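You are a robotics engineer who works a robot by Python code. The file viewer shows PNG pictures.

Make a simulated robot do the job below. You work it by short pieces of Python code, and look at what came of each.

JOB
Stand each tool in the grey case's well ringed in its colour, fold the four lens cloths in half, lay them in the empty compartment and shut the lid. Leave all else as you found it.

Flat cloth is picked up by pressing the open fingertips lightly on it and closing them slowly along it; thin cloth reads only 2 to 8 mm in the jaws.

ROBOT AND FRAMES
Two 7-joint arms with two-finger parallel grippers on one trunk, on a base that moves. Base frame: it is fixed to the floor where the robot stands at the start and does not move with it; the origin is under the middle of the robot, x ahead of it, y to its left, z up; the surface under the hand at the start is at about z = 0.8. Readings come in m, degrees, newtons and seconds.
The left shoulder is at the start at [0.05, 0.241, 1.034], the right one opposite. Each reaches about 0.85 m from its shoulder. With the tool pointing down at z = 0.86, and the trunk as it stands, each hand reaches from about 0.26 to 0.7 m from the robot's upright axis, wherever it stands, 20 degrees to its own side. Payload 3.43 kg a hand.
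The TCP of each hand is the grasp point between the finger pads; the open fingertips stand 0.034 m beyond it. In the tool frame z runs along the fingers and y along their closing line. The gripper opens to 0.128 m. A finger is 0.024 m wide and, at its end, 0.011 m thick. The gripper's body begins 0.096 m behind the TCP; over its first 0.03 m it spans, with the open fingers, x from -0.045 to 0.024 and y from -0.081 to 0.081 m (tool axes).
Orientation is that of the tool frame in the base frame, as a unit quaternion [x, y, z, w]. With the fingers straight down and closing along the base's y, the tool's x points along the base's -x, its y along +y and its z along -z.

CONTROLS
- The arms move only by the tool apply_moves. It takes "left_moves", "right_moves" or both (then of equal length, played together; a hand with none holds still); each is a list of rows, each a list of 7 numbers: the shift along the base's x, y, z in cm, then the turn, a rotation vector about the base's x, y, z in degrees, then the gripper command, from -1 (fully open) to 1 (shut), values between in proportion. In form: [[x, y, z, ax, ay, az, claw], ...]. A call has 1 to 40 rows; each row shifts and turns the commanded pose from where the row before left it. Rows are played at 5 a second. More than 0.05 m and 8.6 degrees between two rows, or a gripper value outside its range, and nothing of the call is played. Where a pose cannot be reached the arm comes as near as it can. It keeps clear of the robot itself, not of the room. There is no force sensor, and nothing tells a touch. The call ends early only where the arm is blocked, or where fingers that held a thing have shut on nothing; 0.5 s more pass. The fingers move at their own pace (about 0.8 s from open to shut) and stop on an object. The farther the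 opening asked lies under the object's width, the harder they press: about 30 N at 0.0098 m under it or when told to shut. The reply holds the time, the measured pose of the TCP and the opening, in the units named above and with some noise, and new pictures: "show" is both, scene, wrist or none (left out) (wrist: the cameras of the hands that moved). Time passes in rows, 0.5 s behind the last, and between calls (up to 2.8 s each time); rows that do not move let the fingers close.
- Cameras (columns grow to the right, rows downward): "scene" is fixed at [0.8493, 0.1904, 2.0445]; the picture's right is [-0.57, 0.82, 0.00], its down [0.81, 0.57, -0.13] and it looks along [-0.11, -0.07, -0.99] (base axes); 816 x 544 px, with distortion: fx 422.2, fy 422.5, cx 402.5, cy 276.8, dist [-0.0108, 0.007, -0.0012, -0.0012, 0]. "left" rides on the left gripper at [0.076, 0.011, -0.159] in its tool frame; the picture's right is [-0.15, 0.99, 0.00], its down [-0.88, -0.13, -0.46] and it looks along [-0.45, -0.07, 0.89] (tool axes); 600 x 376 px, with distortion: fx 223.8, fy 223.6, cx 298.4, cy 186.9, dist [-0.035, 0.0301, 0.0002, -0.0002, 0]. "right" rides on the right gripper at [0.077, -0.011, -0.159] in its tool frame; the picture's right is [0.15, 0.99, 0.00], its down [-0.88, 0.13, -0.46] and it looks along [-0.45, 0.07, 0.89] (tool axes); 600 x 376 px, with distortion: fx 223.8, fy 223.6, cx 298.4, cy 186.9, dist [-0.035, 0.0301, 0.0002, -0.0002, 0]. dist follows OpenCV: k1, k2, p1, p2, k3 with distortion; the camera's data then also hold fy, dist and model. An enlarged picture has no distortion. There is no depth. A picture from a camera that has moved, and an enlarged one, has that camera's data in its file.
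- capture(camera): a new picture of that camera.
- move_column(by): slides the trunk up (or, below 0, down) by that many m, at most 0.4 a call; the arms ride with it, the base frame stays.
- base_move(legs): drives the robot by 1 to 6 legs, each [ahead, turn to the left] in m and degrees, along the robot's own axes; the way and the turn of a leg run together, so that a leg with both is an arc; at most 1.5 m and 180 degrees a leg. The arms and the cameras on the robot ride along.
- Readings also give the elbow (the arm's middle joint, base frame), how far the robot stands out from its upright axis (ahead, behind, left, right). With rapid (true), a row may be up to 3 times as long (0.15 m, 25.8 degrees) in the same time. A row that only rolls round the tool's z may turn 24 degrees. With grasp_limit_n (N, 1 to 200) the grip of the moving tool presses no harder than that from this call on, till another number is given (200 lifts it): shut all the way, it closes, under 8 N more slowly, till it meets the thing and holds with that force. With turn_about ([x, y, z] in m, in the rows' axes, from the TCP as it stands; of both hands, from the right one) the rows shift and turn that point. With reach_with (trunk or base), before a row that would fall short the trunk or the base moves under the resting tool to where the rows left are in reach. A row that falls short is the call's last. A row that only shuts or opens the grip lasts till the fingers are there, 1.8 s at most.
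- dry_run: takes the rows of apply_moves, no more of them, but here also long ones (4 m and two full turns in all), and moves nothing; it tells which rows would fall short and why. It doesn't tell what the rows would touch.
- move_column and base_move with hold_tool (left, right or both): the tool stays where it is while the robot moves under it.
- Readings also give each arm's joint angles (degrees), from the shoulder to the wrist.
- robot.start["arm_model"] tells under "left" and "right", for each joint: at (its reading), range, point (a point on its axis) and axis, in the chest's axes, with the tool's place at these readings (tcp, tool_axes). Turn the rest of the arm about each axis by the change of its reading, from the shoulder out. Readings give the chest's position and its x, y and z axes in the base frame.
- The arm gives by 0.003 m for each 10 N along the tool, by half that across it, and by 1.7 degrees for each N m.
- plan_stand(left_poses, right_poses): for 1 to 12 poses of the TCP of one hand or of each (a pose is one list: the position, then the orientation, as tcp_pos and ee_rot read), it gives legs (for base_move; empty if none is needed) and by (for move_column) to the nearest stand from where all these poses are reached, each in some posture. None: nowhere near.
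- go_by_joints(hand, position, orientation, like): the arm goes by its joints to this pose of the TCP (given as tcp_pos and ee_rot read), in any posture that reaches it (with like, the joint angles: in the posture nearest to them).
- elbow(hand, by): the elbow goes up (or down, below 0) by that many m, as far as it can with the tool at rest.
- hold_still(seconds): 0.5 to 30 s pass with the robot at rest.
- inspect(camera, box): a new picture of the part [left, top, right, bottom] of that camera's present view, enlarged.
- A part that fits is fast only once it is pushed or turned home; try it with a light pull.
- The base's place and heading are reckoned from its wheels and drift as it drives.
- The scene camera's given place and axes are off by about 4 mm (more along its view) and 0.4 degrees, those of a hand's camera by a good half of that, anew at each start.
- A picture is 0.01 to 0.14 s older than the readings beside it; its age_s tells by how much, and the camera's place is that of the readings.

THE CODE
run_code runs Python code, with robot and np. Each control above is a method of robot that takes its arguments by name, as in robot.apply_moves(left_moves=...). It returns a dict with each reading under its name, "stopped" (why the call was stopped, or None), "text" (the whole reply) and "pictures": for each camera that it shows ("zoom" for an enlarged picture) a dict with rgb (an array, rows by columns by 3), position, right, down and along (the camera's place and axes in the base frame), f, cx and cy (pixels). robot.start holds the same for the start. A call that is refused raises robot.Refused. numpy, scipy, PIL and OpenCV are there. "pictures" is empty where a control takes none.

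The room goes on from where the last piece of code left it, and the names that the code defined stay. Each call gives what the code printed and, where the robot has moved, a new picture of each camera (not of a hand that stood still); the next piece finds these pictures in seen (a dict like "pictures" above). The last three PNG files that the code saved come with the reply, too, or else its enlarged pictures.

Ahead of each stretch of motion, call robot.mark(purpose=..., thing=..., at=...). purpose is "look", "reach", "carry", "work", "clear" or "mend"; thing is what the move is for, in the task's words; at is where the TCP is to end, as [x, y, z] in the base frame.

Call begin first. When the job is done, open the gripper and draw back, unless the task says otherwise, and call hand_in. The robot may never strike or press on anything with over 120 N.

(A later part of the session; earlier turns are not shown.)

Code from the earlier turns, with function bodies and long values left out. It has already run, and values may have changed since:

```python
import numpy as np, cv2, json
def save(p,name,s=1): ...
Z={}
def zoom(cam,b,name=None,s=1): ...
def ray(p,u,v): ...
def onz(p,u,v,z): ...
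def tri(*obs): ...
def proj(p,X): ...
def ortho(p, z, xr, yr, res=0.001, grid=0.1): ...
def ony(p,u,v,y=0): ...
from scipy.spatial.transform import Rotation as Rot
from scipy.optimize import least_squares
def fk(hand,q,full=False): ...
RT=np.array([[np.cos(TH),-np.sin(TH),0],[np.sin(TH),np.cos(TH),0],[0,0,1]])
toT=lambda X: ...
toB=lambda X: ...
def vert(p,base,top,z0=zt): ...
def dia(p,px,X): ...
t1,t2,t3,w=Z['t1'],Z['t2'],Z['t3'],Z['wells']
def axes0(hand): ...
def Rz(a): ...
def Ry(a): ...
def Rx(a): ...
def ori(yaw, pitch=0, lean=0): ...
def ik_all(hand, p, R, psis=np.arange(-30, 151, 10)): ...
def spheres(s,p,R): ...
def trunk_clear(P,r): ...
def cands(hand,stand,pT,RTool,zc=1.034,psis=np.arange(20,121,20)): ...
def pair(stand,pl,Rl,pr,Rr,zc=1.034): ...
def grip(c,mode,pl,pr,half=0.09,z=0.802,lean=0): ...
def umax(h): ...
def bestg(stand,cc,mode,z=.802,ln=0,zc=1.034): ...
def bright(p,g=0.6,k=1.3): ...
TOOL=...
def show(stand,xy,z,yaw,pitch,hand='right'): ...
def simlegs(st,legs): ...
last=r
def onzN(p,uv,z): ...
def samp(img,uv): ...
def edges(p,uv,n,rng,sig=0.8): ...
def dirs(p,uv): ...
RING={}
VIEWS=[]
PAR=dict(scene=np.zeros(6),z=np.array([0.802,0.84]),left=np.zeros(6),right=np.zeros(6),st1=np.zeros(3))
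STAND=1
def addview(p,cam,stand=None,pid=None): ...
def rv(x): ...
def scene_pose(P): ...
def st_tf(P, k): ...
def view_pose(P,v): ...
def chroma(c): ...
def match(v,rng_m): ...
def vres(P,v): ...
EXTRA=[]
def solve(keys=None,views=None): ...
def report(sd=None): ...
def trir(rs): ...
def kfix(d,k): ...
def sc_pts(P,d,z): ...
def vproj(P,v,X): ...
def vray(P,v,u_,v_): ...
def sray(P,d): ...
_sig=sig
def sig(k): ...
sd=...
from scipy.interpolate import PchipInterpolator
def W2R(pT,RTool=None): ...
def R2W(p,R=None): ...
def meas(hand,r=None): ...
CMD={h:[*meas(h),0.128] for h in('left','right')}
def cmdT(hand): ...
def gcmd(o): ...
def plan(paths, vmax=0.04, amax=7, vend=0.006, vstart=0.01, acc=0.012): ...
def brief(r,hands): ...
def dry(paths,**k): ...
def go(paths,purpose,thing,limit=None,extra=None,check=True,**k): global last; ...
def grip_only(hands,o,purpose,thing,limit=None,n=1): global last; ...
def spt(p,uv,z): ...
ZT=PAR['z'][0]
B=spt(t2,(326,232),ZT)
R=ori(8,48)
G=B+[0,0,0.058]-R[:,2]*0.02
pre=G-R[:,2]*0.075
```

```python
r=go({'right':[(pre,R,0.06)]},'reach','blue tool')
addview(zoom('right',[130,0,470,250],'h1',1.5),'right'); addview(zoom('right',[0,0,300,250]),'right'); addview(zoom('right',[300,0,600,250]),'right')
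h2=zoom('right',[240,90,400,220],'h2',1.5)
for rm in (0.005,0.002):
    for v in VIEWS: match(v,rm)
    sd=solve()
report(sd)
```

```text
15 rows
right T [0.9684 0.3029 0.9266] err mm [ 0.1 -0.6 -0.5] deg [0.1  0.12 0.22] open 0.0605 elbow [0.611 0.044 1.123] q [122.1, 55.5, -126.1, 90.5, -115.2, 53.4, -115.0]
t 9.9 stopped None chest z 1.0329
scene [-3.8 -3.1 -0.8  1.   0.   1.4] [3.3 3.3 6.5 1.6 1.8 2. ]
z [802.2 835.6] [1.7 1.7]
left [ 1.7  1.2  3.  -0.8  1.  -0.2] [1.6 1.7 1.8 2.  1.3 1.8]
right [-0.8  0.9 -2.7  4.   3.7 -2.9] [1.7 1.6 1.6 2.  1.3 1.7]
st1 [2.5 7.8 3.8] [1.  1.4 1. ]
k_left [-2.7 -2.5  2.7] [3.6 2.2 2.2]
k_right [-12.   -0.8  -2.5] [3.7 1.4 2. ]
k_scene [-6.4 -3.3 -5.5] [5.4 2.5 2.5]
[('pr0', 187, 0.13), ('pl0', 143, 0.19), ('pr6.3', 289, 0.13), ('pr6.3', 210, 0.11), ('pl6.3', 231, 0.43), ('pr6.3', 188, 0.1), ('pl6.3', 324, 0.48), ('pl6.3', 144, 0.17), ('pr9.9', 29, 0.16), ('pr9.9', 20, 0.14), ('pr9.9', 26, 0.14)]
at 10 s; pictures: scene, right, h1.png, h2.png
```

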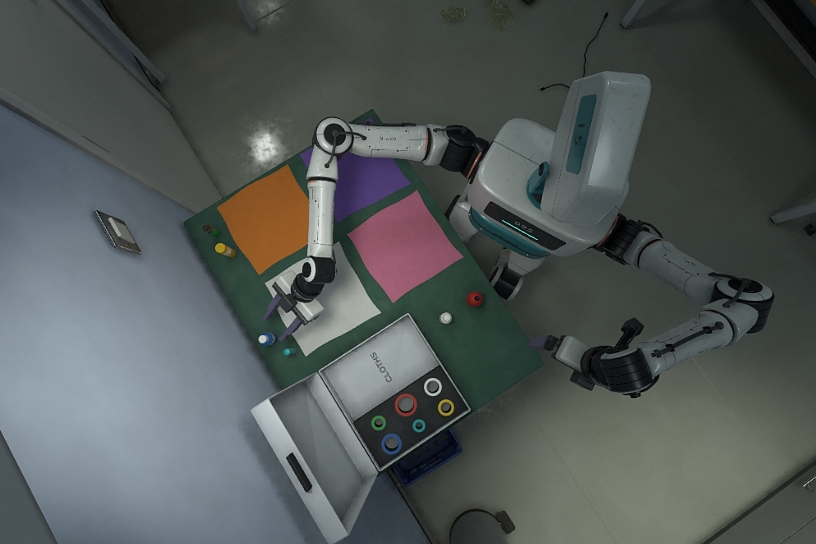

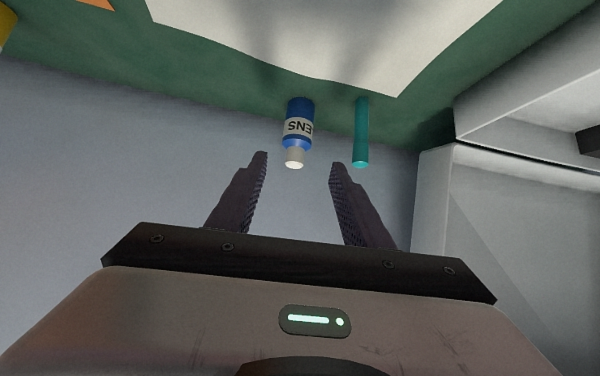

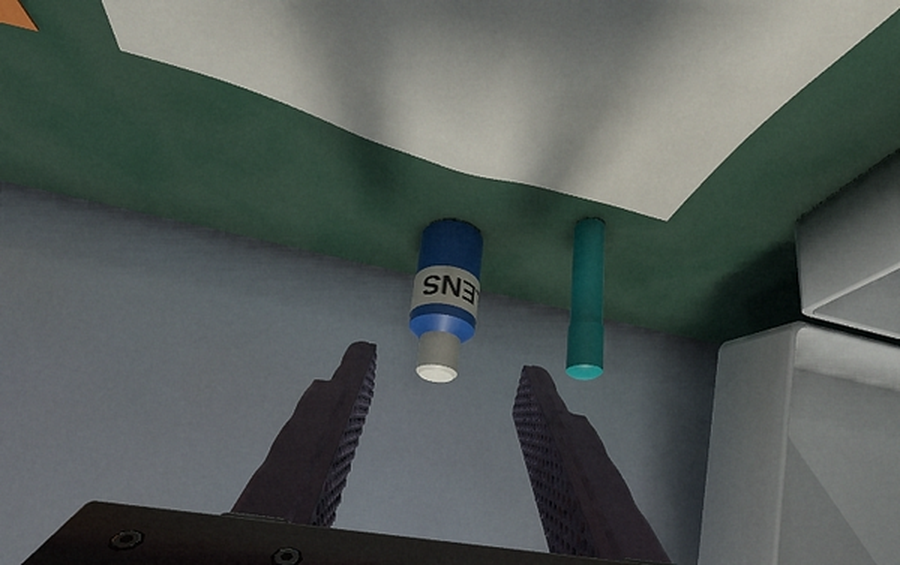

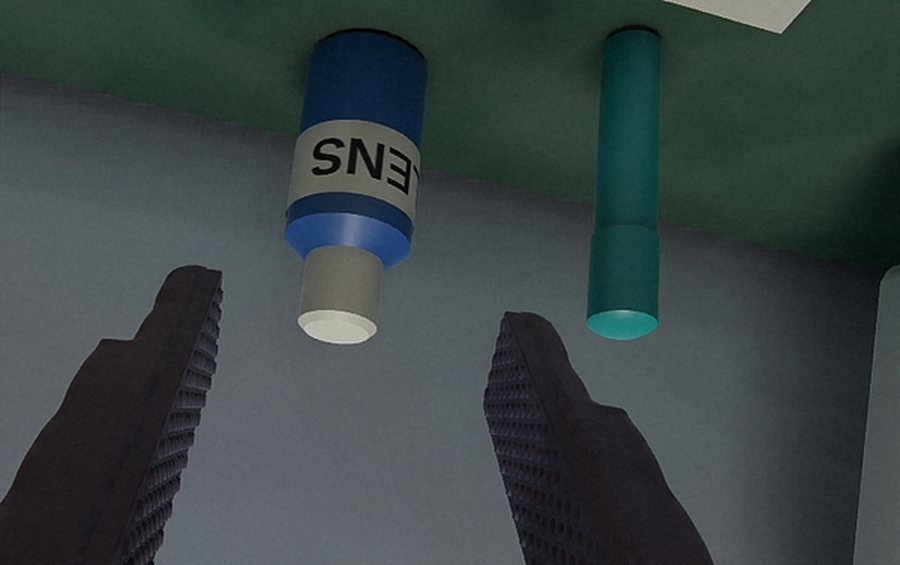

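```python
def mkview(p,cam):
    pid='p%s%.1f'%(cam[0],last['clock']); 
    if cam!='scene': PAR.setdefault(pid,np.zeros(6))
    return dict(p=p,cam=cam,st=STAND,pid=pid,m=None)
def sview(p): return dict(p=p,cam='scene')
def boxat(cam,XT,half):
    if cam=='scene': c=proj(robot.start['pictures']['scene'],toB(XT))[0]; W,H=816,544
    else:
        p=robot.capture(camera=cam)['pictures'][cam]; c=proj(p,W2R(XT))[0]; W,H=600,376
    hw,hh=half*W/H,half; c=np.clip(c,[hw,hh],[W-hw,H-hh])
    return [int(c[0]-hw),int(c[1]-hh),int(c[0]+hw),int(c[1]+hh)]
def circ(c,r,n=48): a=np.linspace(0,2*np.pi,n,endpoint=False); return np.array(c)+r*np.stack([np.cos(a),np.sin(a),0*a],1)
def overlay(v,sets,name,s=1.5,gam=0.75):
    im=cv2.resize(bright(v['p'],gam,1.15),None,fx=s,fy=s,interpolation=cv2.INTER_CUBIC)
    for X,col in sets:
        uv,dp=vproj(PAR,v,toB(X))
        for q in (uv+0.5)*s-0.5: cv2.circle(im,(int(q[0]*16),int(q[1]*16)),20,col,-1,cv2.LINE_AA,4)
    save(im,name+'.png')
def fingers(hand):
    p,R=R2W(*meas(hand)); o=last[hand+'_opening']/2
    L=[(x,s*o,0.034) for s in(-1,1) for x in np.linspace(-.012,.012,5)]+[(x,s*o,z) for s in(-1,1) for x in(-.012,.012) for z in (0,.01,.02)]
    return p+np.array(L)@R.T
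vh=mkview(h2,'right')
for n,a_,b_ in [('blue',(338,328),(234,238)),('teal',(622,326),(475,364))]:
    X,e=trir([vray(PAR,vh,a_[0]/1.5-.17,a_[1]/1.5-.17),vray(PAR,sview(t2),*b_)]); print(n,toT(X),e); TOOL[n]=toT(X)
ZT=PAR['z'][0]
sets=[(fingers('right'),(255,0,0))]+[(circ([*TOOL[n][:2],z],r_,24),(255,255,0)) for n,r_ in[('blue',.0178),('teal',.0082)] for z in(ZT,ZT+0.055)]
overlay(vh,sets,'ov1')
sv=sview(zoom('scene',boxat('scene',[1.0,0.31,0.89],42))); overlay(sv,sets,'ov2',1.2)
```

```text
blue [1.0436 0.315  0.8845] [0.0004, 0.0004]
teal [1.0048 0.3802 0.8843] [0.0, 0.0]
at 10 s; pictures: ov1.png, ov2.png
```

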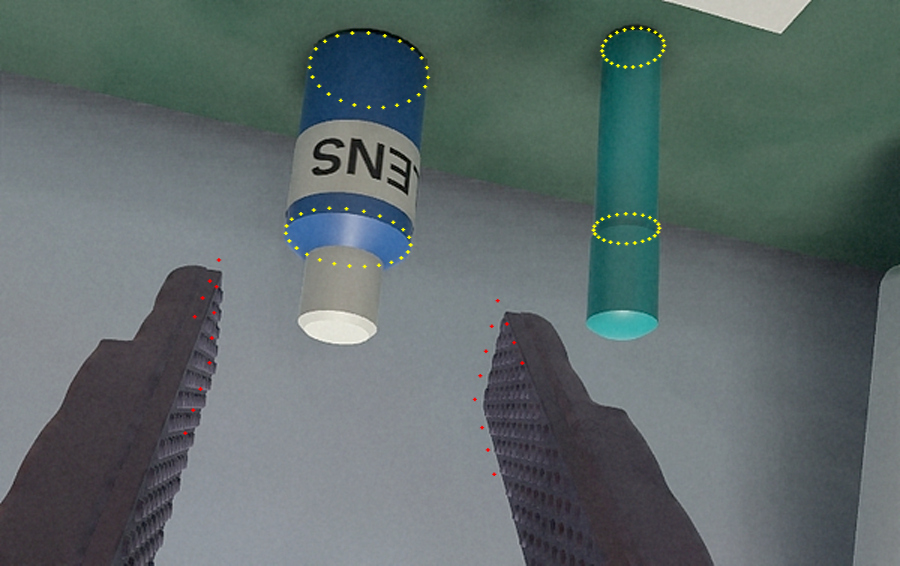

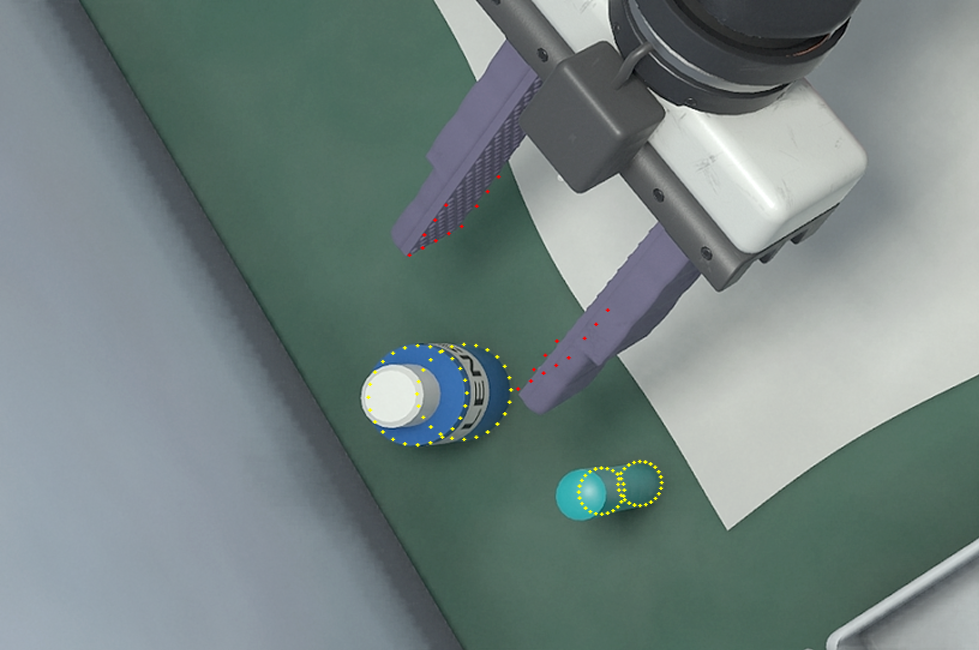

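```python
HC=0.055; SX=0.020
def tcp_for(xy,zb,R,hc=None,sx=None): return np.array([xy[0],xy[1],zb+(HC if hc is None else hc)])-R[:,2]*(SX if sx is None else sx)
R=ori(8,48); G=tcp_for(TOOL['blue'],ZT,R)-R[:,1]*0.0007
r=go({'right':[(G,R,0.052)]},'reach','blue tool',limit=14,extra=[0.0])
vh=mkview(zoom('right',[220,100,400,240]),'right')
overlay(vh,[(fingers('right'),(255,0,0))]+[(circ([*TOOL['blue'][:2],z],.0178,24),(255,255,0)) for z in(ZT,ZT+0.055)],'ov1')
```

```text
6 rows
right T [1.0287 0.3118 0.8702] err mm [-0.2 -0.4 -0.4] deg [-0.31 -0.15  0.13] open 0.0347 elbow [0.638 0.091 1.098] q [110.1, 47.8, -125.4, 73.0, -113.4, 42.6, -118.6]
t 12.9 stopped None chest z 1.0329
at 13 s; pictures: scene, right, ov1.png
```

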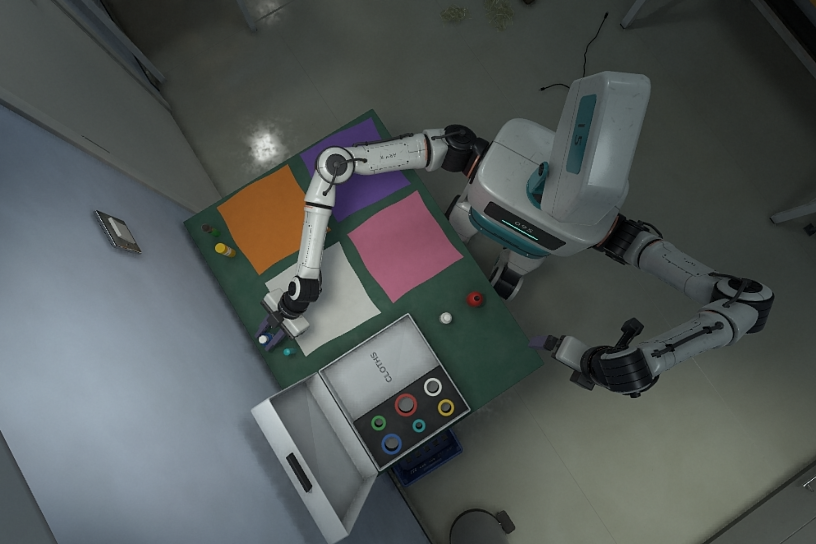

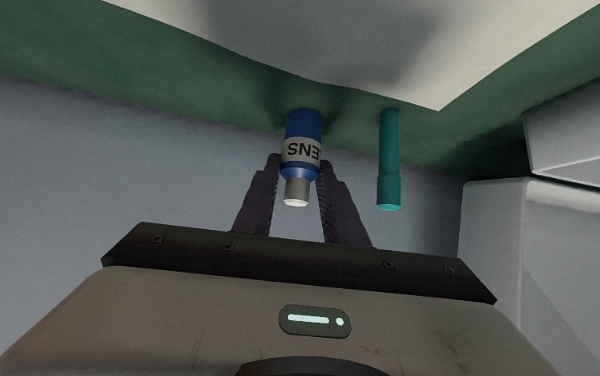

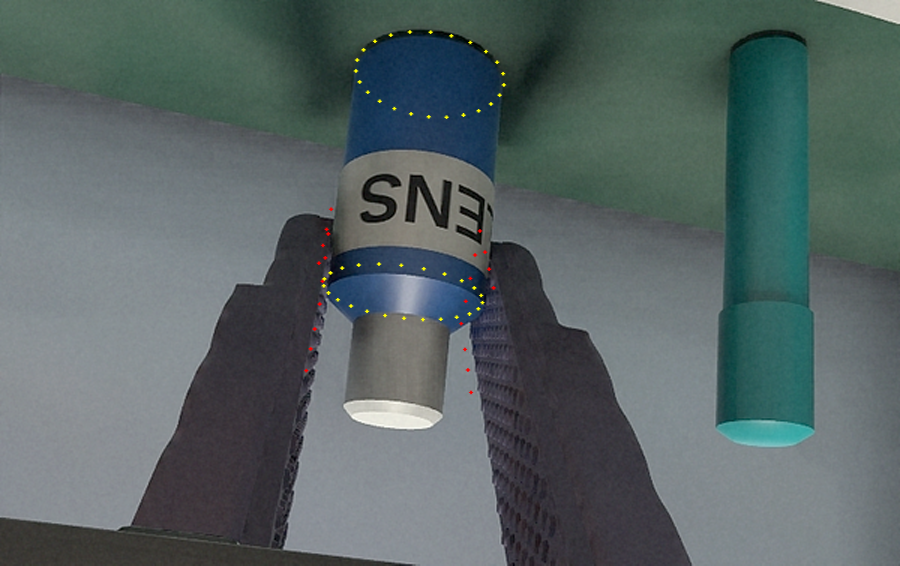

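```python
def well(n): return toT(sc_pts(PAR,RING[n][None],PAR['z'][1])[0])
def inhand(XT,hand='right'):
    p,R=R2W(*meas(hand)); return R.T@(np.array(XT)-p)
OFF=inhand([*TOOL['blue'][:2],ZT]); OFF[1]=0; print(OFF,well('blue'))
def at(X,yaw,pitch,o=0.0): R=ori(yaw,pitch); return (np.array(X)-R@OFF,R,o)
Wb=well('blue'); ZF=PAR['z'][1]
path=[at([1.03,0.313,0.83],8,48),at([0.90,0.39,0.885],20,48),at([0.885,0.62,0.885],35,48),at([Wb[0],Wb[1],ZF+0.017],40,48)]
dry({'right':path})
```

```text
[0.0405 0.     0.0567] [0.9004 0.7468 0.8356]
17 rows
every row is in reach
at 13 s; pictures: scene
```

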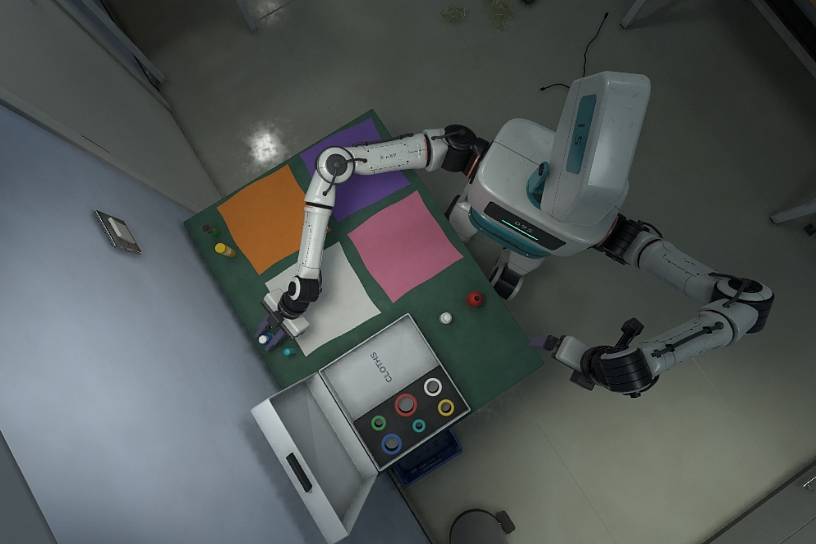

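```python
r=go({'right':path},'carry','blue tool')
addview(zoom('right',[150,0,470,200]),'right')
vh=addview(zoom('right',[220,70,400,230]),'right')
for rm in (0.0025,0.002):
    for v in VIEWS[-2:]: match(v,rm)
    sd=solve()
report(sd)
def held(r_,hs,up=None):
    p,R=R2W(*meas('right')); b=p+R@OFF
    return b,[(circ(b+[0,0,h],rr,24),(255,255,0)) for rr,h in zip(r_,hs)]
RO=dict(white=.0247,yellow=.0222,red=.0302,teal=.01724,green=.01975,blue=.0272)
b,sets=held([.0178,.0178,.0105],[0,.054,.081]); print(b,well('blue'))
sets+=[(circ(well(n),RO[n]),(255,0,255)) for n in RO]
overlay(vh,sets,'ov1')
sv=sview(zoom('scene',boxat('scene',b+[0,0,0.03],40))); overlay(sv,sets,'ov2',1.2)
```

```text
17 rows
right T [0.8897 0.7367 0.92  ] err mm [ 0.8 -0.4 -0.6] deg [-0.25  0.15  0.18] open 0.0343 elbow [0.602 0.366 1.078] q [99.1, -4.3, -106.0, 32.5, -94.5, 45.8, -147.6]
t 16.9 stopped None chest z 1.0347
scene [-1.1 -4.7 -1.7  1.4  0.2  0.6] [3.1 2.9 6.4 1.5 1.7 1.5]
z [802.8 836.2] [1.2 1.2]
left [ 2.5  2.7  3.4 -1.8  0.6  0.6] [1.4 1.3 1.8 1.9 1.1 1.3]
right [ 0.6  2.2 -4.8  1.6  3.6 -2.3] [1.4 1.3 1.3 1.7 1.1 1.2]
st1 [2.2 6.8 3.9] [0.9 0.9 1. ]
k_left [-1.  -3.1  2.8] [3.5 2.2 2.2]
k_right [-6.2 -0.  -1.1] [2.9 1.2 1.9]
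k_scene [-6.  -4.7 -5.6] [5.3 2.4 2.4]
[('pr0', 187, 0.13), ('pl0', 143, 0.19), ('pr6.3', 289, 0.13), ('pr6.3', 210, 0.11), ('pl6.3', 231, 0.44), ('pr6.3', 188, 0.1), ('pl6.3', 324, 0.47), ('pl6.3', 144, 0.16), ('pr9.9', 29, 0.12), ('pr9.9', 20, 0.09), ('pr9.9', 26, 0.15), ('pr16.9', 112, 0.05), ('pr16.9', 46, 0.06)]
[0.9011 0.7452 0.8519] [0.9017 0.7472 0.8362]
at 17 s; pictures: scene, right, ov1.png, ov2.png
```

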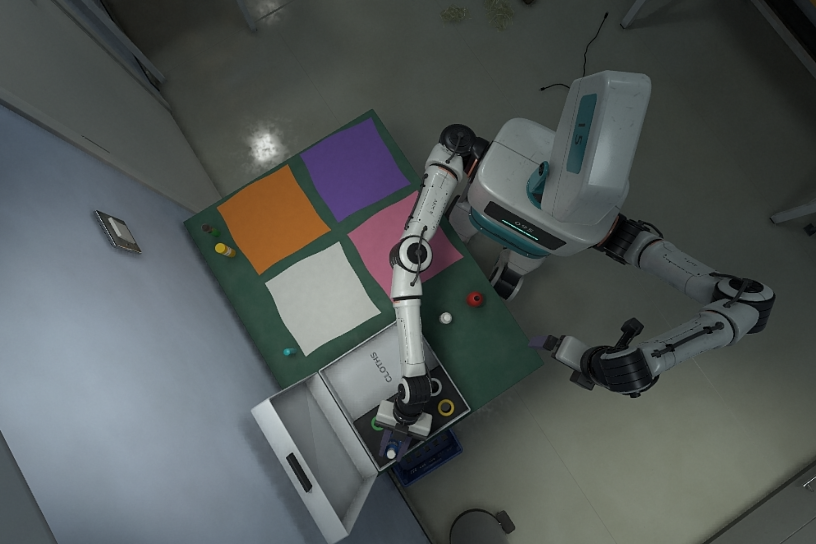

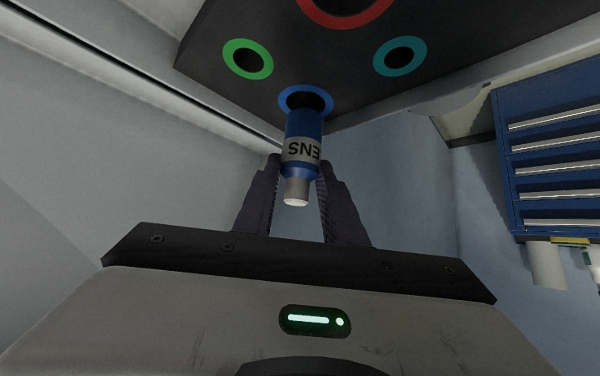

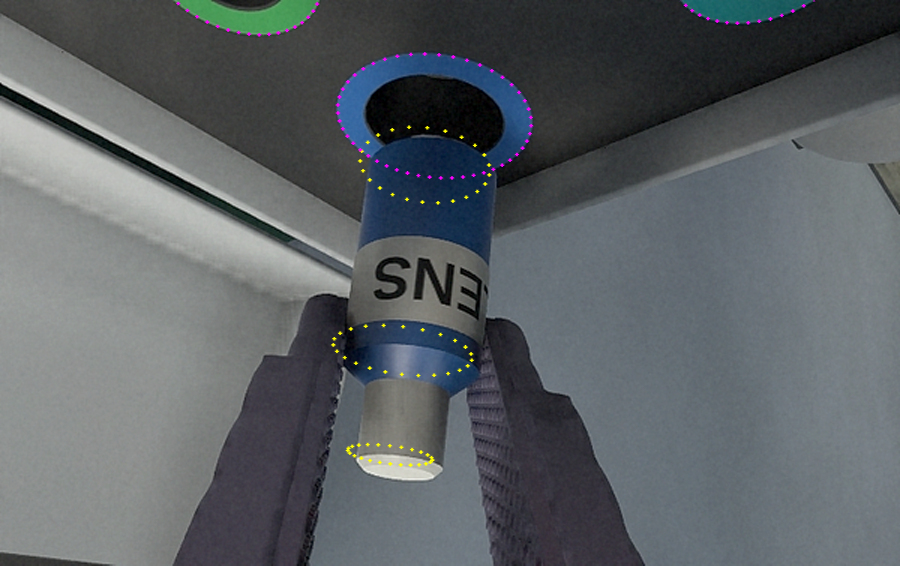

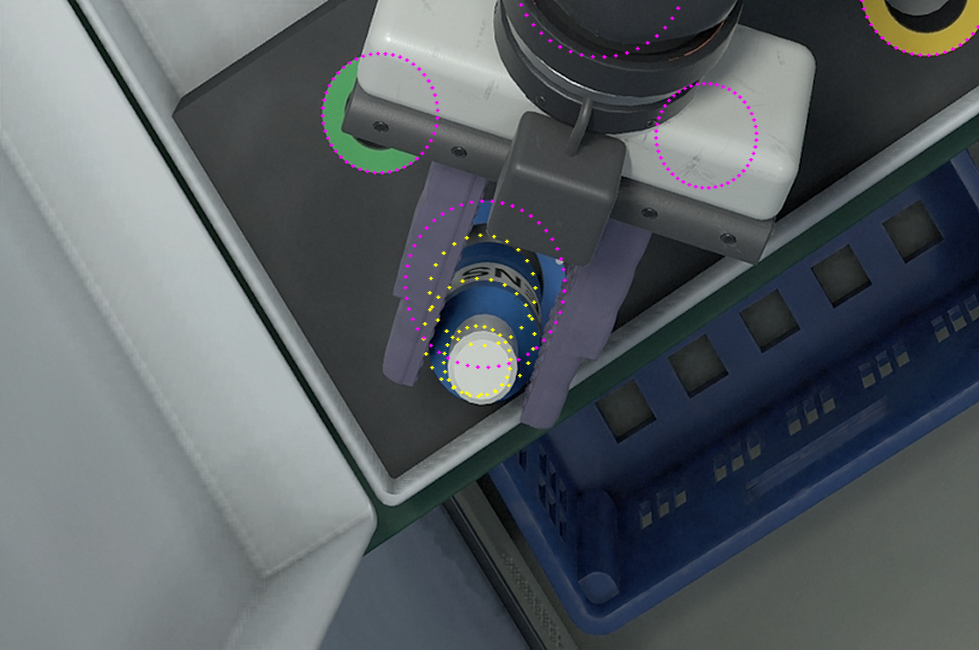

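```python
def px(uv,s): return (np.array(uv,float)+0.5)/s-0.5
def fit_tool(top_s,top_h,mid_b,h,near=None,rb=None,hb=0.003):
    # top_s: top centre in scene overlay; top_h: in hand overlay; mid_b: a point on the silhouette's middle line near the foot; near: nearest foot edge
    b0=held([],[])[0]; rs=sray(PAR,dirs(sv['p'],px(top_s,1.2))[0]); rh=vray(PAR,vh,*px(top_h,1.5)); rm=vray(PAR,vh,*px(mid_b,1.5))
    def f(x):
        b=toB(x[:3]); a=toB([x[3],x[4],1]); a/=np.linalg.norm(a); T=b+a*h; r=[]
        for o,d in(rs,rh): r+=list(np.cross(T-o,d)/0.0003)
        o,d=rm; n=np.cross(d,a); n/=np.linalg.norm(n); r.append((b-o)@n/0.0003)
        if near is not None:
            o,d=vray(PAR,vh,*px(near,1.5)); X=o+d*((b-o)@a)/(d@a); r.append((np.linalg.norm(X-b)-rb)/0.001)
        r+=[x[3]/0.015,x[4]/0.015,(x[2]-b0[2])/0.001]
        return np.array(r)
    s=least_squares(f,[*b0,0,0],x_scale=0.001); print('foot',s.x[:3],'tilt deg',np.degrees(s.x[3:]).round(2),'vs model mm',((s.x[:3]-b0)*1000).round(1),'res',s.fun.round(1)); return s.x
x=fit_tool((482,370),(399.5,467),(432.5,177),0.0823,(433,133),0.0165)
print('to well mm',(well('blue')-x[:3])*1000)
```

```text
foot [0.8996 0.7473 0.8528] tilt deg [0.69 0.58] vs model mm [-1.5  2.1  0.9] res [-0.8 -0.6 -0.3  0.5 -0.7  1.   0.   1.3  0.8  0.7  0.9]
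to well mm [  2.15    -0.0818 -16.5971]
at 17 s; pictures: none, as the robot has not moved
```

```python
ZF=PAR['z'][1]; ZT=PAR['z'][0]
p,R,o=cmdT('right'); d=np.array([0.0017,-0.0004,0])
r=go({'right':[(p+d+[0,0,-0.009],R,0),(p+d+[0,0,-0.025],R,0)]},'carry','blue tool',vmax=0.008,vstart=0.005,vend=0.004)
vh=mkview(zoom('right',[220,70,400,230]),'right'); overlay(vh,[],'ov1')
```

```text
4 rows
right T [0.8915 0.7354 0.8952] err mm [ 0.9 -0.3 -0.4] deg [-0.25  0.15  0.18] open 0.0342 elbow [0.603 0.365 1.066] q [96.9, -4.1, -107.1, 32.8, -95.9, 43.6, -146.2]
t 17.9 stopped None chest z 1.0347
at 18 s; pictures: scene, right, ov1.png
```

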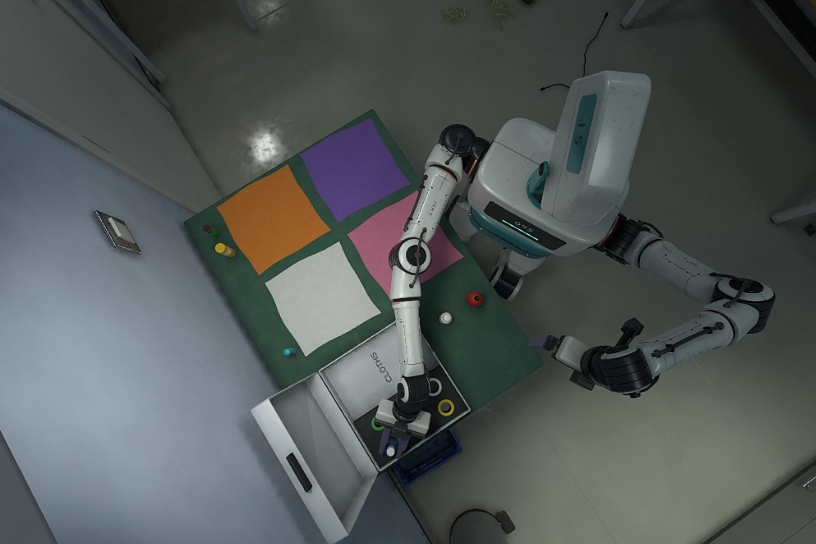

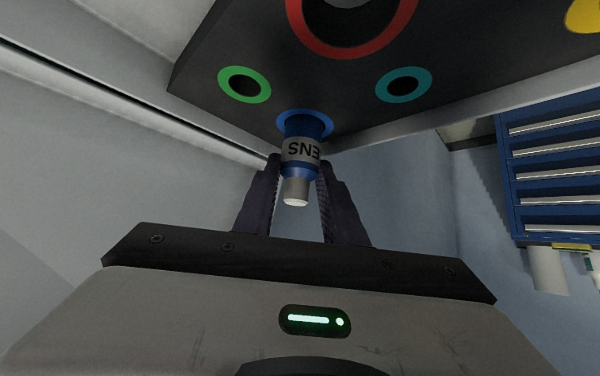

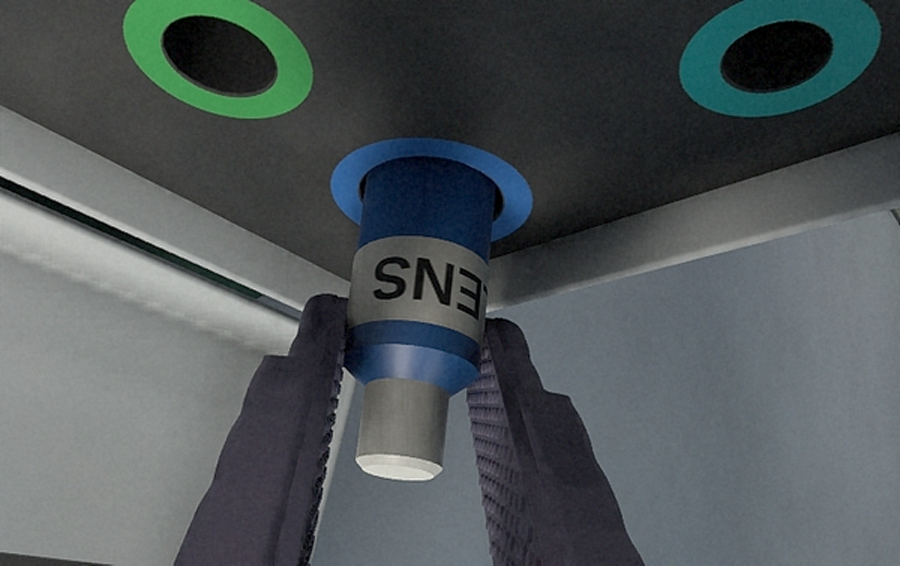

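```python
p,R,o=cmdT('right')
r=go({'right':[(p+[0,0,-0.020],R,0)]},'carry','blue tool',vmax=0.008,vstart=0.006,vend=0.004)
r=grip_only(['right'],0.044,'clear','blue tool')
vh=mkview(zoom('right',[220,70,400,230]),'right'); overlay(vh,[],'ov1')
```

```text
3 rows
right T [0.8912 0.7359 0.8748] err mm [ 0.5  0.2 -0.8] deg [-0.14  0.17  0.24] open 0.0342 elbow [0.604 0.365 1.056] q [95.2, -4.1, -108.1, 33.1, -97.2, 41.8, -144.8]
t 18.8 stopped None chest z 1.0347
right T [0.8912 0.7358 0.8749] err mm [ 0.5  0.1 -0.7] deg [-0.09  0.08  0.24] open 0.0442 elbow [0.604 0.365 1.056] q [95.2, -4.1, -108.1, 33.1, -97.2, 41.8, -144.8]
t 19.6 stopped None chest z 1.0347
at 20 s; pictures: scene, right, ov1.png
```

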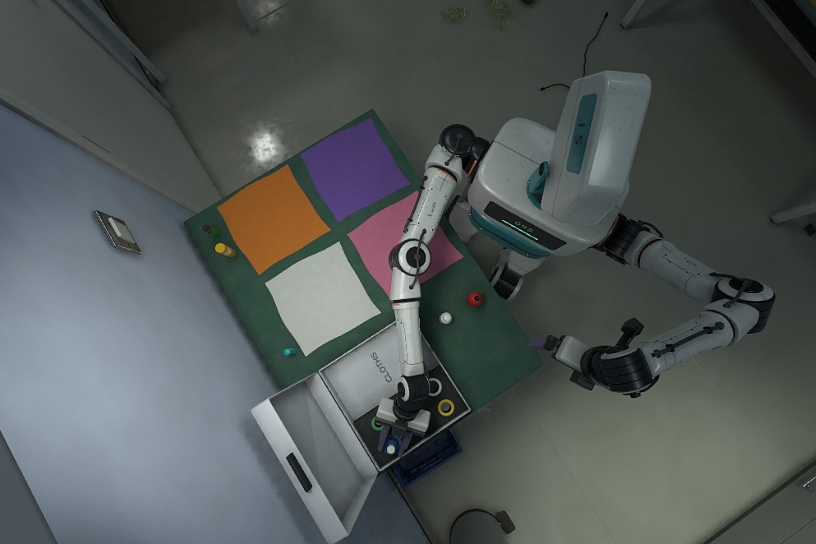

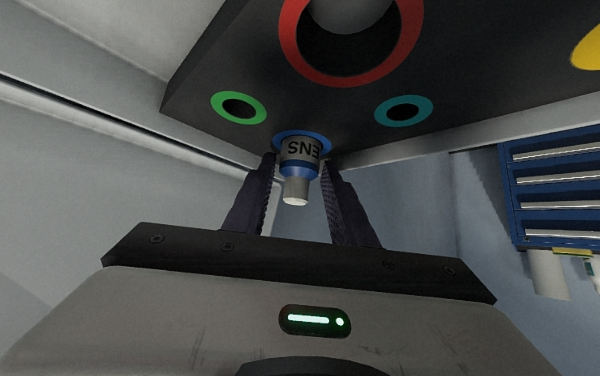

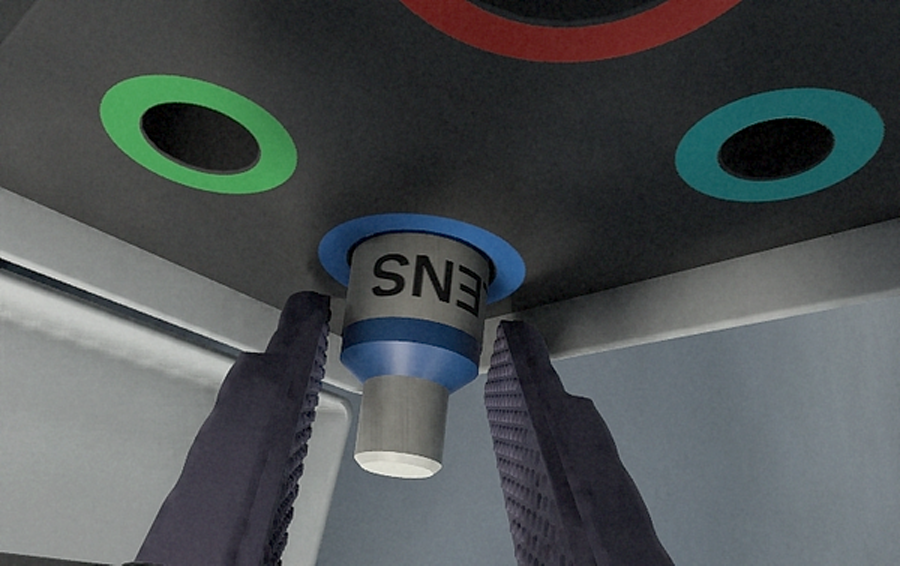

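```python
vb=[v for v in VIEWS if v['pid']=='pr16.9'][-1]
def camT(v,P):
    # camera pose in the tool frame (nominal mount from the start readings)
    h=v['cam']; p0,R0=meas(h,robot.start); c=robot.start['pictures'][h]; Rc=np.stack([c['right'],c['down'],c['along']],1)
    o=R0.T@(np.array(c['position'])-p0); Rc=R0.T@Rc; return o+Rc@P[h][:3],Rc@rv(P[h][3:])
MID=[(vb,px((399.5,467),1.5),OFF+ori(0,48).T@[0,0,0.0823]),(vb,px((418,300),1.5),OFF+ori(0,48).T@[0,0,0.04])]
def midres(P):
    r=[]
    for v,uv,X in MID:
        o,Rc=camT(v,P); d=Rc@kfix(dirs(v['p'],uv)[0],P['k_'+v['cam']]); d/=np.linalg.norm(d); r.append((o+d*((X-o)@d))[1]/0.0003)
    return np.array(r)
print(midres(PAR)*0.3); EXTRA.append(midres)
addview(zoom('right',[150,0,470,200]),'right'); match(VIEWS[-1],0.002)
sd=solve(); report(sd); print(midres(PAR)*0.3)
ZF=PAR['z'][1]; ZT=PAR['z'][0]
v2=dict(p=h2,cam='right',st=1,pid='pr9.9'); va2=dict(p=Z['a2'],cam='right',st=1,pid='pr6.3'); va1=dict(p=Z['a1'],cam='right',st=1,pid='pr6.3'); va3=dict(p=Z['a3'],cam='left',st=1,pid='pl6.3')
def locate():
    for n,rs in dict(teal=[(v2,px((622,326),1.5)),(sview(t2),(475,364))],yellow=[(va2,(100,263)),(sview(t1),(366,357))],green=[(va2,(29,233)),(sview(t1),(236,182))],white=[(va1,(347,149)),(sview(t3),(257,370)),(va3,(227,164))],red=[(va1,(407,74)),(sview(t3),(561,173)),(va3,(235,69))]).items():
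        X,e=trir([vray(PAR,v,*uv) for v,uv in rs]); TOOL[n]=toT(X); print(n,TOOL[n],e)
locate()
print(spt(t1,(340,236),ZT),spt(t1,(458,397),ZT),spt(t2,(549,351),ZT),spt(t3,(231,377),ZT),spt(t3,(512,196),ZT))
```

```text
[2.9896 2.6855]
scene [-0.1 -6.  -2.   1.7  0.7 -0.6] [3.  2.7 6.4 1.5 1.7 1.4]
z [802.5 836.1] [1.2 1.2]
left [ 1.   3.5  3.4 -1.5  0.7  1.6] [1.2 1.2 1.8 1.9 1.1 1.2]
right [-2.2  1.7 -5.6  0.9  3.2 -1.2] [0.3 1.2 1.2 1.6 1.1 1. ]
st1 [2.4 6.4 3.9] [0.9 0.9 1. ]
k_left [-0.5 -1.6  2.9] [3.5 2.2 2.2]
k_right [-4.9 -0.7 -0.7] [2.7 1.1 1.9]
k_scene [-5.9 -3.4 -4.9] [5.3 2.3 2.4]
[('pr0', 187, 0.13), ('pl0', 143, 0.19), ('pr6.3', 289, 0.14), ('pr6.3', 210, 0.11), ('pl6.3', 231, 0.44), ('pr6.3', 188, 0.1), ('pl6.3', 324, 0.5), ('pl6.3', 144, 0.15), ('pr9.9', 29, 0.11), ('pr9.9', 20, 0.09), ('pr9.9', 26, 0.12), ('pr16.9', 112, 0.04), ('pr16.9', 46, 0.05), ('pr19.6', 123, 0.04)]
[ 0.1997 -0.0587]
teal [1.0069 0.3785 0.8851] [0.0002, 0.0002]
yellow [1.0187 0.0298 0.8836] [0.0, 0.0]
green [ 1.0256 -0.0455  0.8858] [0.0001, 0.0001]
white [0.5888 0.5353 0.8781] [0.0013, 0.0014, 0.0002]
red [0.4857 0.5349 0.8798] [0.0011, 0.0012, 0.0005]
[ 1.026  -0.0467  0.8025] [1.0193 0.0279 0.8025] [1.0072 0.379  0.8025] [0.587  0.5362 0.8025] [0.486  0.5365 0.8025]
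at 20 s; pictures: 058_zoom.png
```

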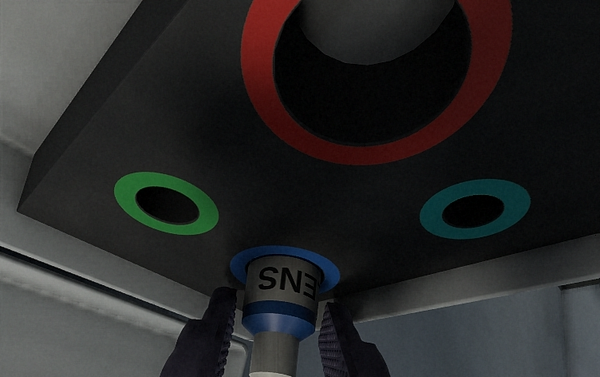

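```python
p,R,o=cmdT('right')
r=go({'right':[(p-R[:,2]*0.055,R,0.044)]},'clear','blue tool',vend=0.02)
TOOL['teal'][:2]=[1.007,0.3787]
R=ori(12,46); G=tcp_for(TOOL['teal'],ZT,R,0.066,0.018)
path=[(np.array([0.86,0.52,0.955]),ori(25,47),0.044),(G-R[:,2]*0.075,R,0.04),(G,R,0.04)]
r=go({'right':path},'reach','teal tool')
vh=mkview(zoom('right',[220,80,400,240]),'right')
overlay(vh,[(fingers('right'),(255,0,0))]+[(circ([*TOOL['teal'][:2],z],.0083,16),(255,255,0)) for z in(ZT,ZT+0.08)],'ov1')
```

```text
3 rows
right T [0.86   0.7087 0.9119] err mm [ 0.3 -0.4 -0.5] deg [-0.08 -0.04  0.08] open 0.0442 elbow [0.626 0.314 1.104] q [104.2, 6.0, -111.1, 56.8, -103.1, 45.3, -129.0]
t 20.8 stopped None chest z 1.0346
15 rows
right T [0.9941 0.3762 0.8801] err mm [-0.2  0.1 -0.9] deg [-0.1  -0.   -0.01] open 0.0412 elbow [0.642 0.115 1.114] q [112.5, 42.6, -125.5, 77.2, -111.0, 46.1, -116.0]
t 24.1 stopped None chest z 1.0329
at 24 s; pictures: scene, right, ov1.png
```

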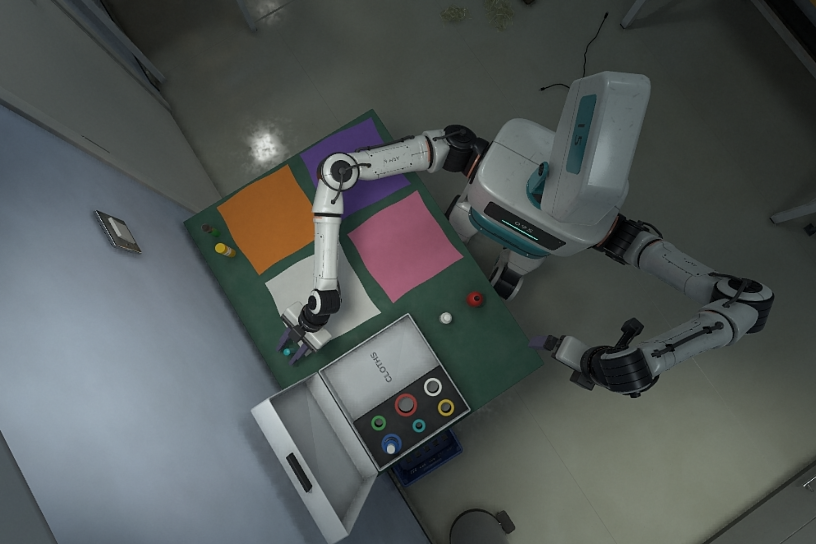

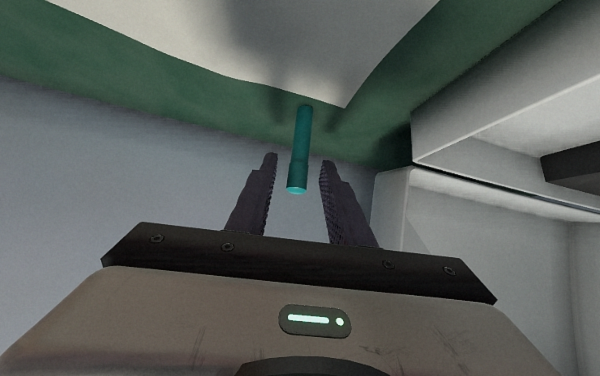

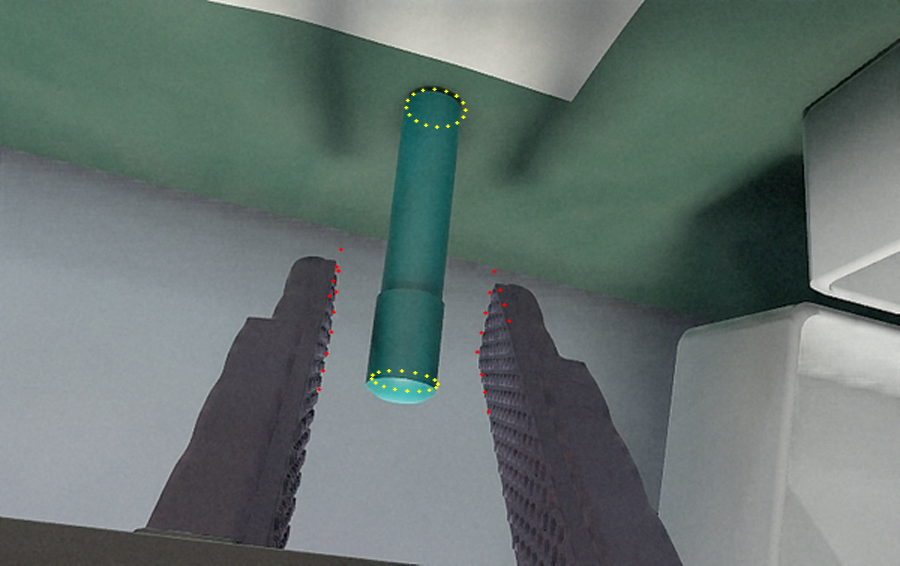

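```python
def take(n,lo,hi,limit=14):
    global OFF
    OFF=inhand([*TOOL[n][:2],ZT]); print('off',OFF); OFF[1]=0
    r=grip_only(['right'],0.0,'reach',n+' tool',limit=limit)
    assert lo<r['right_opening']<hi, 'unexpected opening'
def look_hover(n,rs,hs):
    global vh,sv
    addview(zoom('right',[150,0,470,200]),'right'); vh=addview(zoom('right',[220,70,400,230]),'right')
    for rm in (0.0025,0.002):
        for v in VIEWS[-2:]: match(v,rm)
        solve(keys=[vh['pid']],views=VIEWS[-2:])
    print(PAR[vh['pid']]*1000,[(len(v['m'][0]),round(float(np.median(np.abs(vres(PAR,v))))*1000,2)) for v in VIEWS[-2:] if v['m'] is not None])
    b,sets=held(rs,hs); print('model foot',b,'well',well(n))
    sets+=[(circ(well(k),RO[k]),(255,0,255)) for k in [n]]
    overlay(vh,sets,'ov1'); sv=sview(zoom('scene',boxat('scene',b+[0,0,0.05],40))); overlay(sv,sets,'ov2',1.2)
take('teal',0.013,0.021)
Wb=well('teal'); T_=TOOL['teal']
path=[at([T_[0]-0.012,T_[1]-0.002,0.832],12,46),at([0.88,0.43,0.885],24,46),at([0.815,0.64,0.88],40,46),at([Wb[0],Wb[1],ZF+0.012],45,46)]
r=go({'right':path},'carry','teal tool')
look_hover('teal',[.008,.0088],[0,.08])
```

```text
off [ 0.0467 -0.      0.0634]
right T [0.9941 0.3762 0.8804] err mm [-0.2  0.1 -0.6] deg [-0.04  0.01  0.14] open 0.0165 elbow [0.642 0.115 1.114] q [112.5, 42.6, -125.4, 77.2, -111.0, 46.2, -116.1]
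t 26.1 stopped None chest z 1.0329
16 rows
right T [0.8044 0.7352 0.9251] err mm [ 0.3  0.1 -0.6] deg [ 0.13 -0.    0.09] open 0.0165 elbow [0.616 0.323 1.12 ] q [107.3, 3.7, -110.3, 61.3, -99.7, 47.5, -129.2]
t 29.8 stopped None chest z 1.0343
[-0.2521 -0.1019 -0.2044 -0.179   0.2406 -0.4444] [(174, 0.06), (101, 0.05)]
model foot [0.8137 0.7447 0.8475] well [0.8134 0.7444 0.8361]
at 30 s; pictures: scene, right, ov1.png, ov2.png
```

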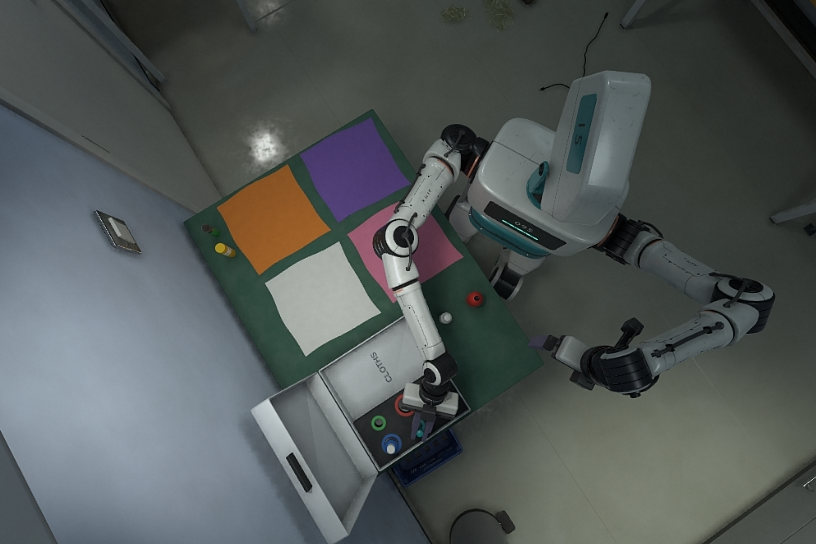

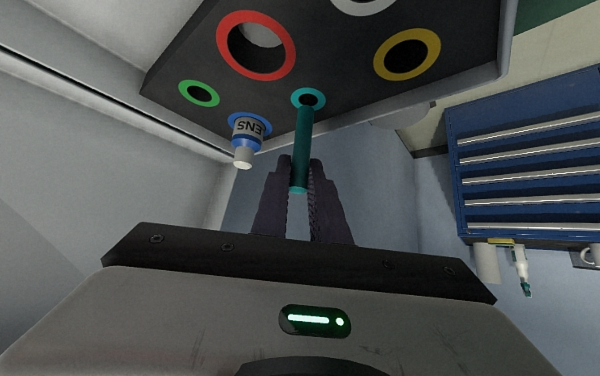

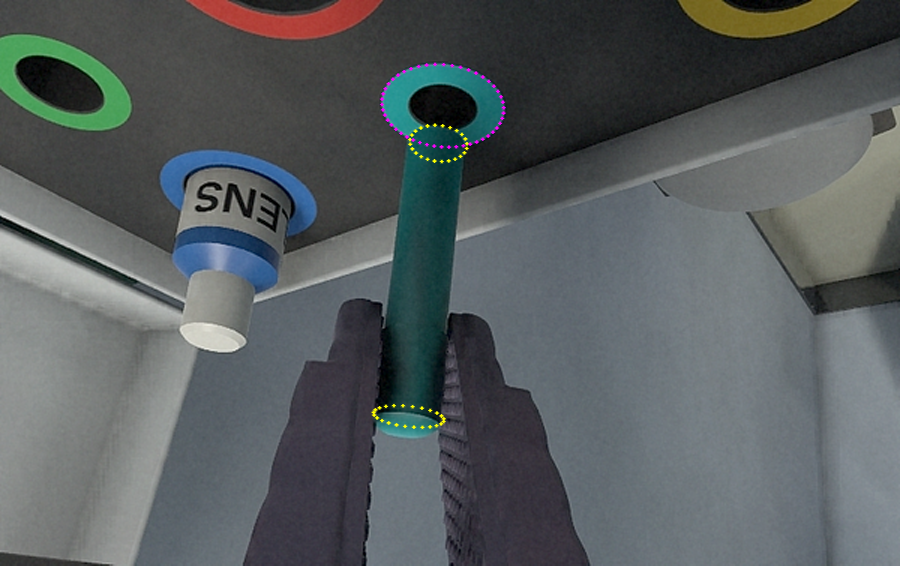

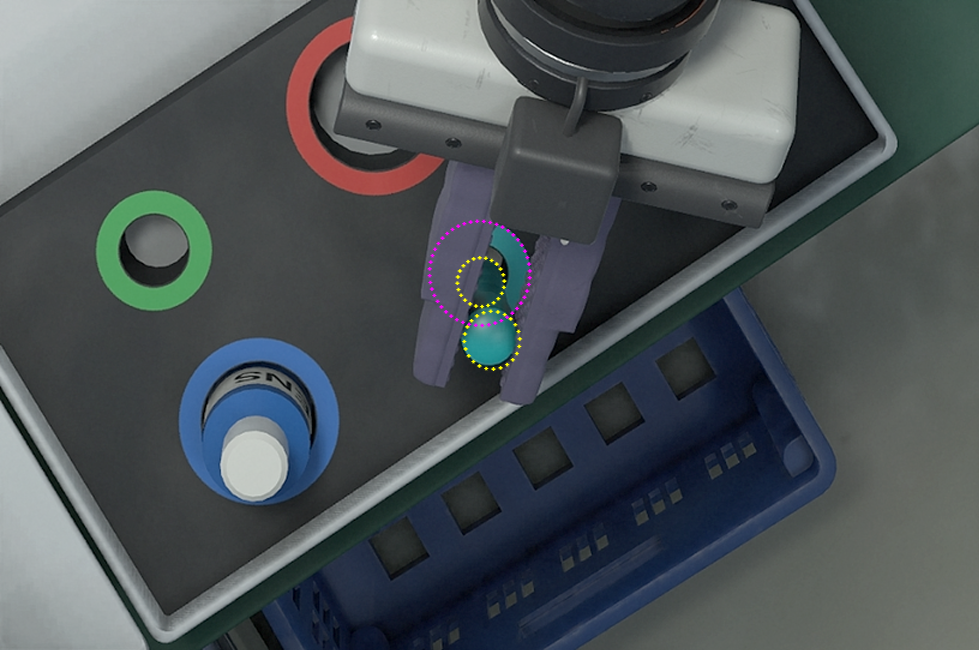

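```python
ZW=0.8070
def insert(n,along,lat,zend=None):
    p,R,o=cmdT('right'); y=R[:,1].copy(); a=np.cross(y,[0,0,1]); d=(a*along+y*lat)/1000
    dz=held([],[])[0][2]-(ZW if zend is None else zend)
    r=go({'right':[(p+d+[0,0,-0.006],R,0),(p+d+[0,0,-dz],R,0)]},'carry',n+' tool',vmax=0.007,vstart=0.004,vend=0.004)
    overlay(mkview(zoom('right',[220,70,400,230]),'right'),[],'ov1')
insert('teal',0,0.7)
```

```text
6 rows
right T [0.8038 0.7354 0.8845] err mm [ 0.2 -0.2 -0.7] deg [ 0.13 -0.19  0.06] open 0.0165 elbow [0.618 0.327 1.107] q [105.2, 3.1, -114.5, 62.5, -102.7, 43.5, -124.3]
t 31.4 stopped None chest z 1.0331
at 31 s; pictures: scene, right, ov1.png
```

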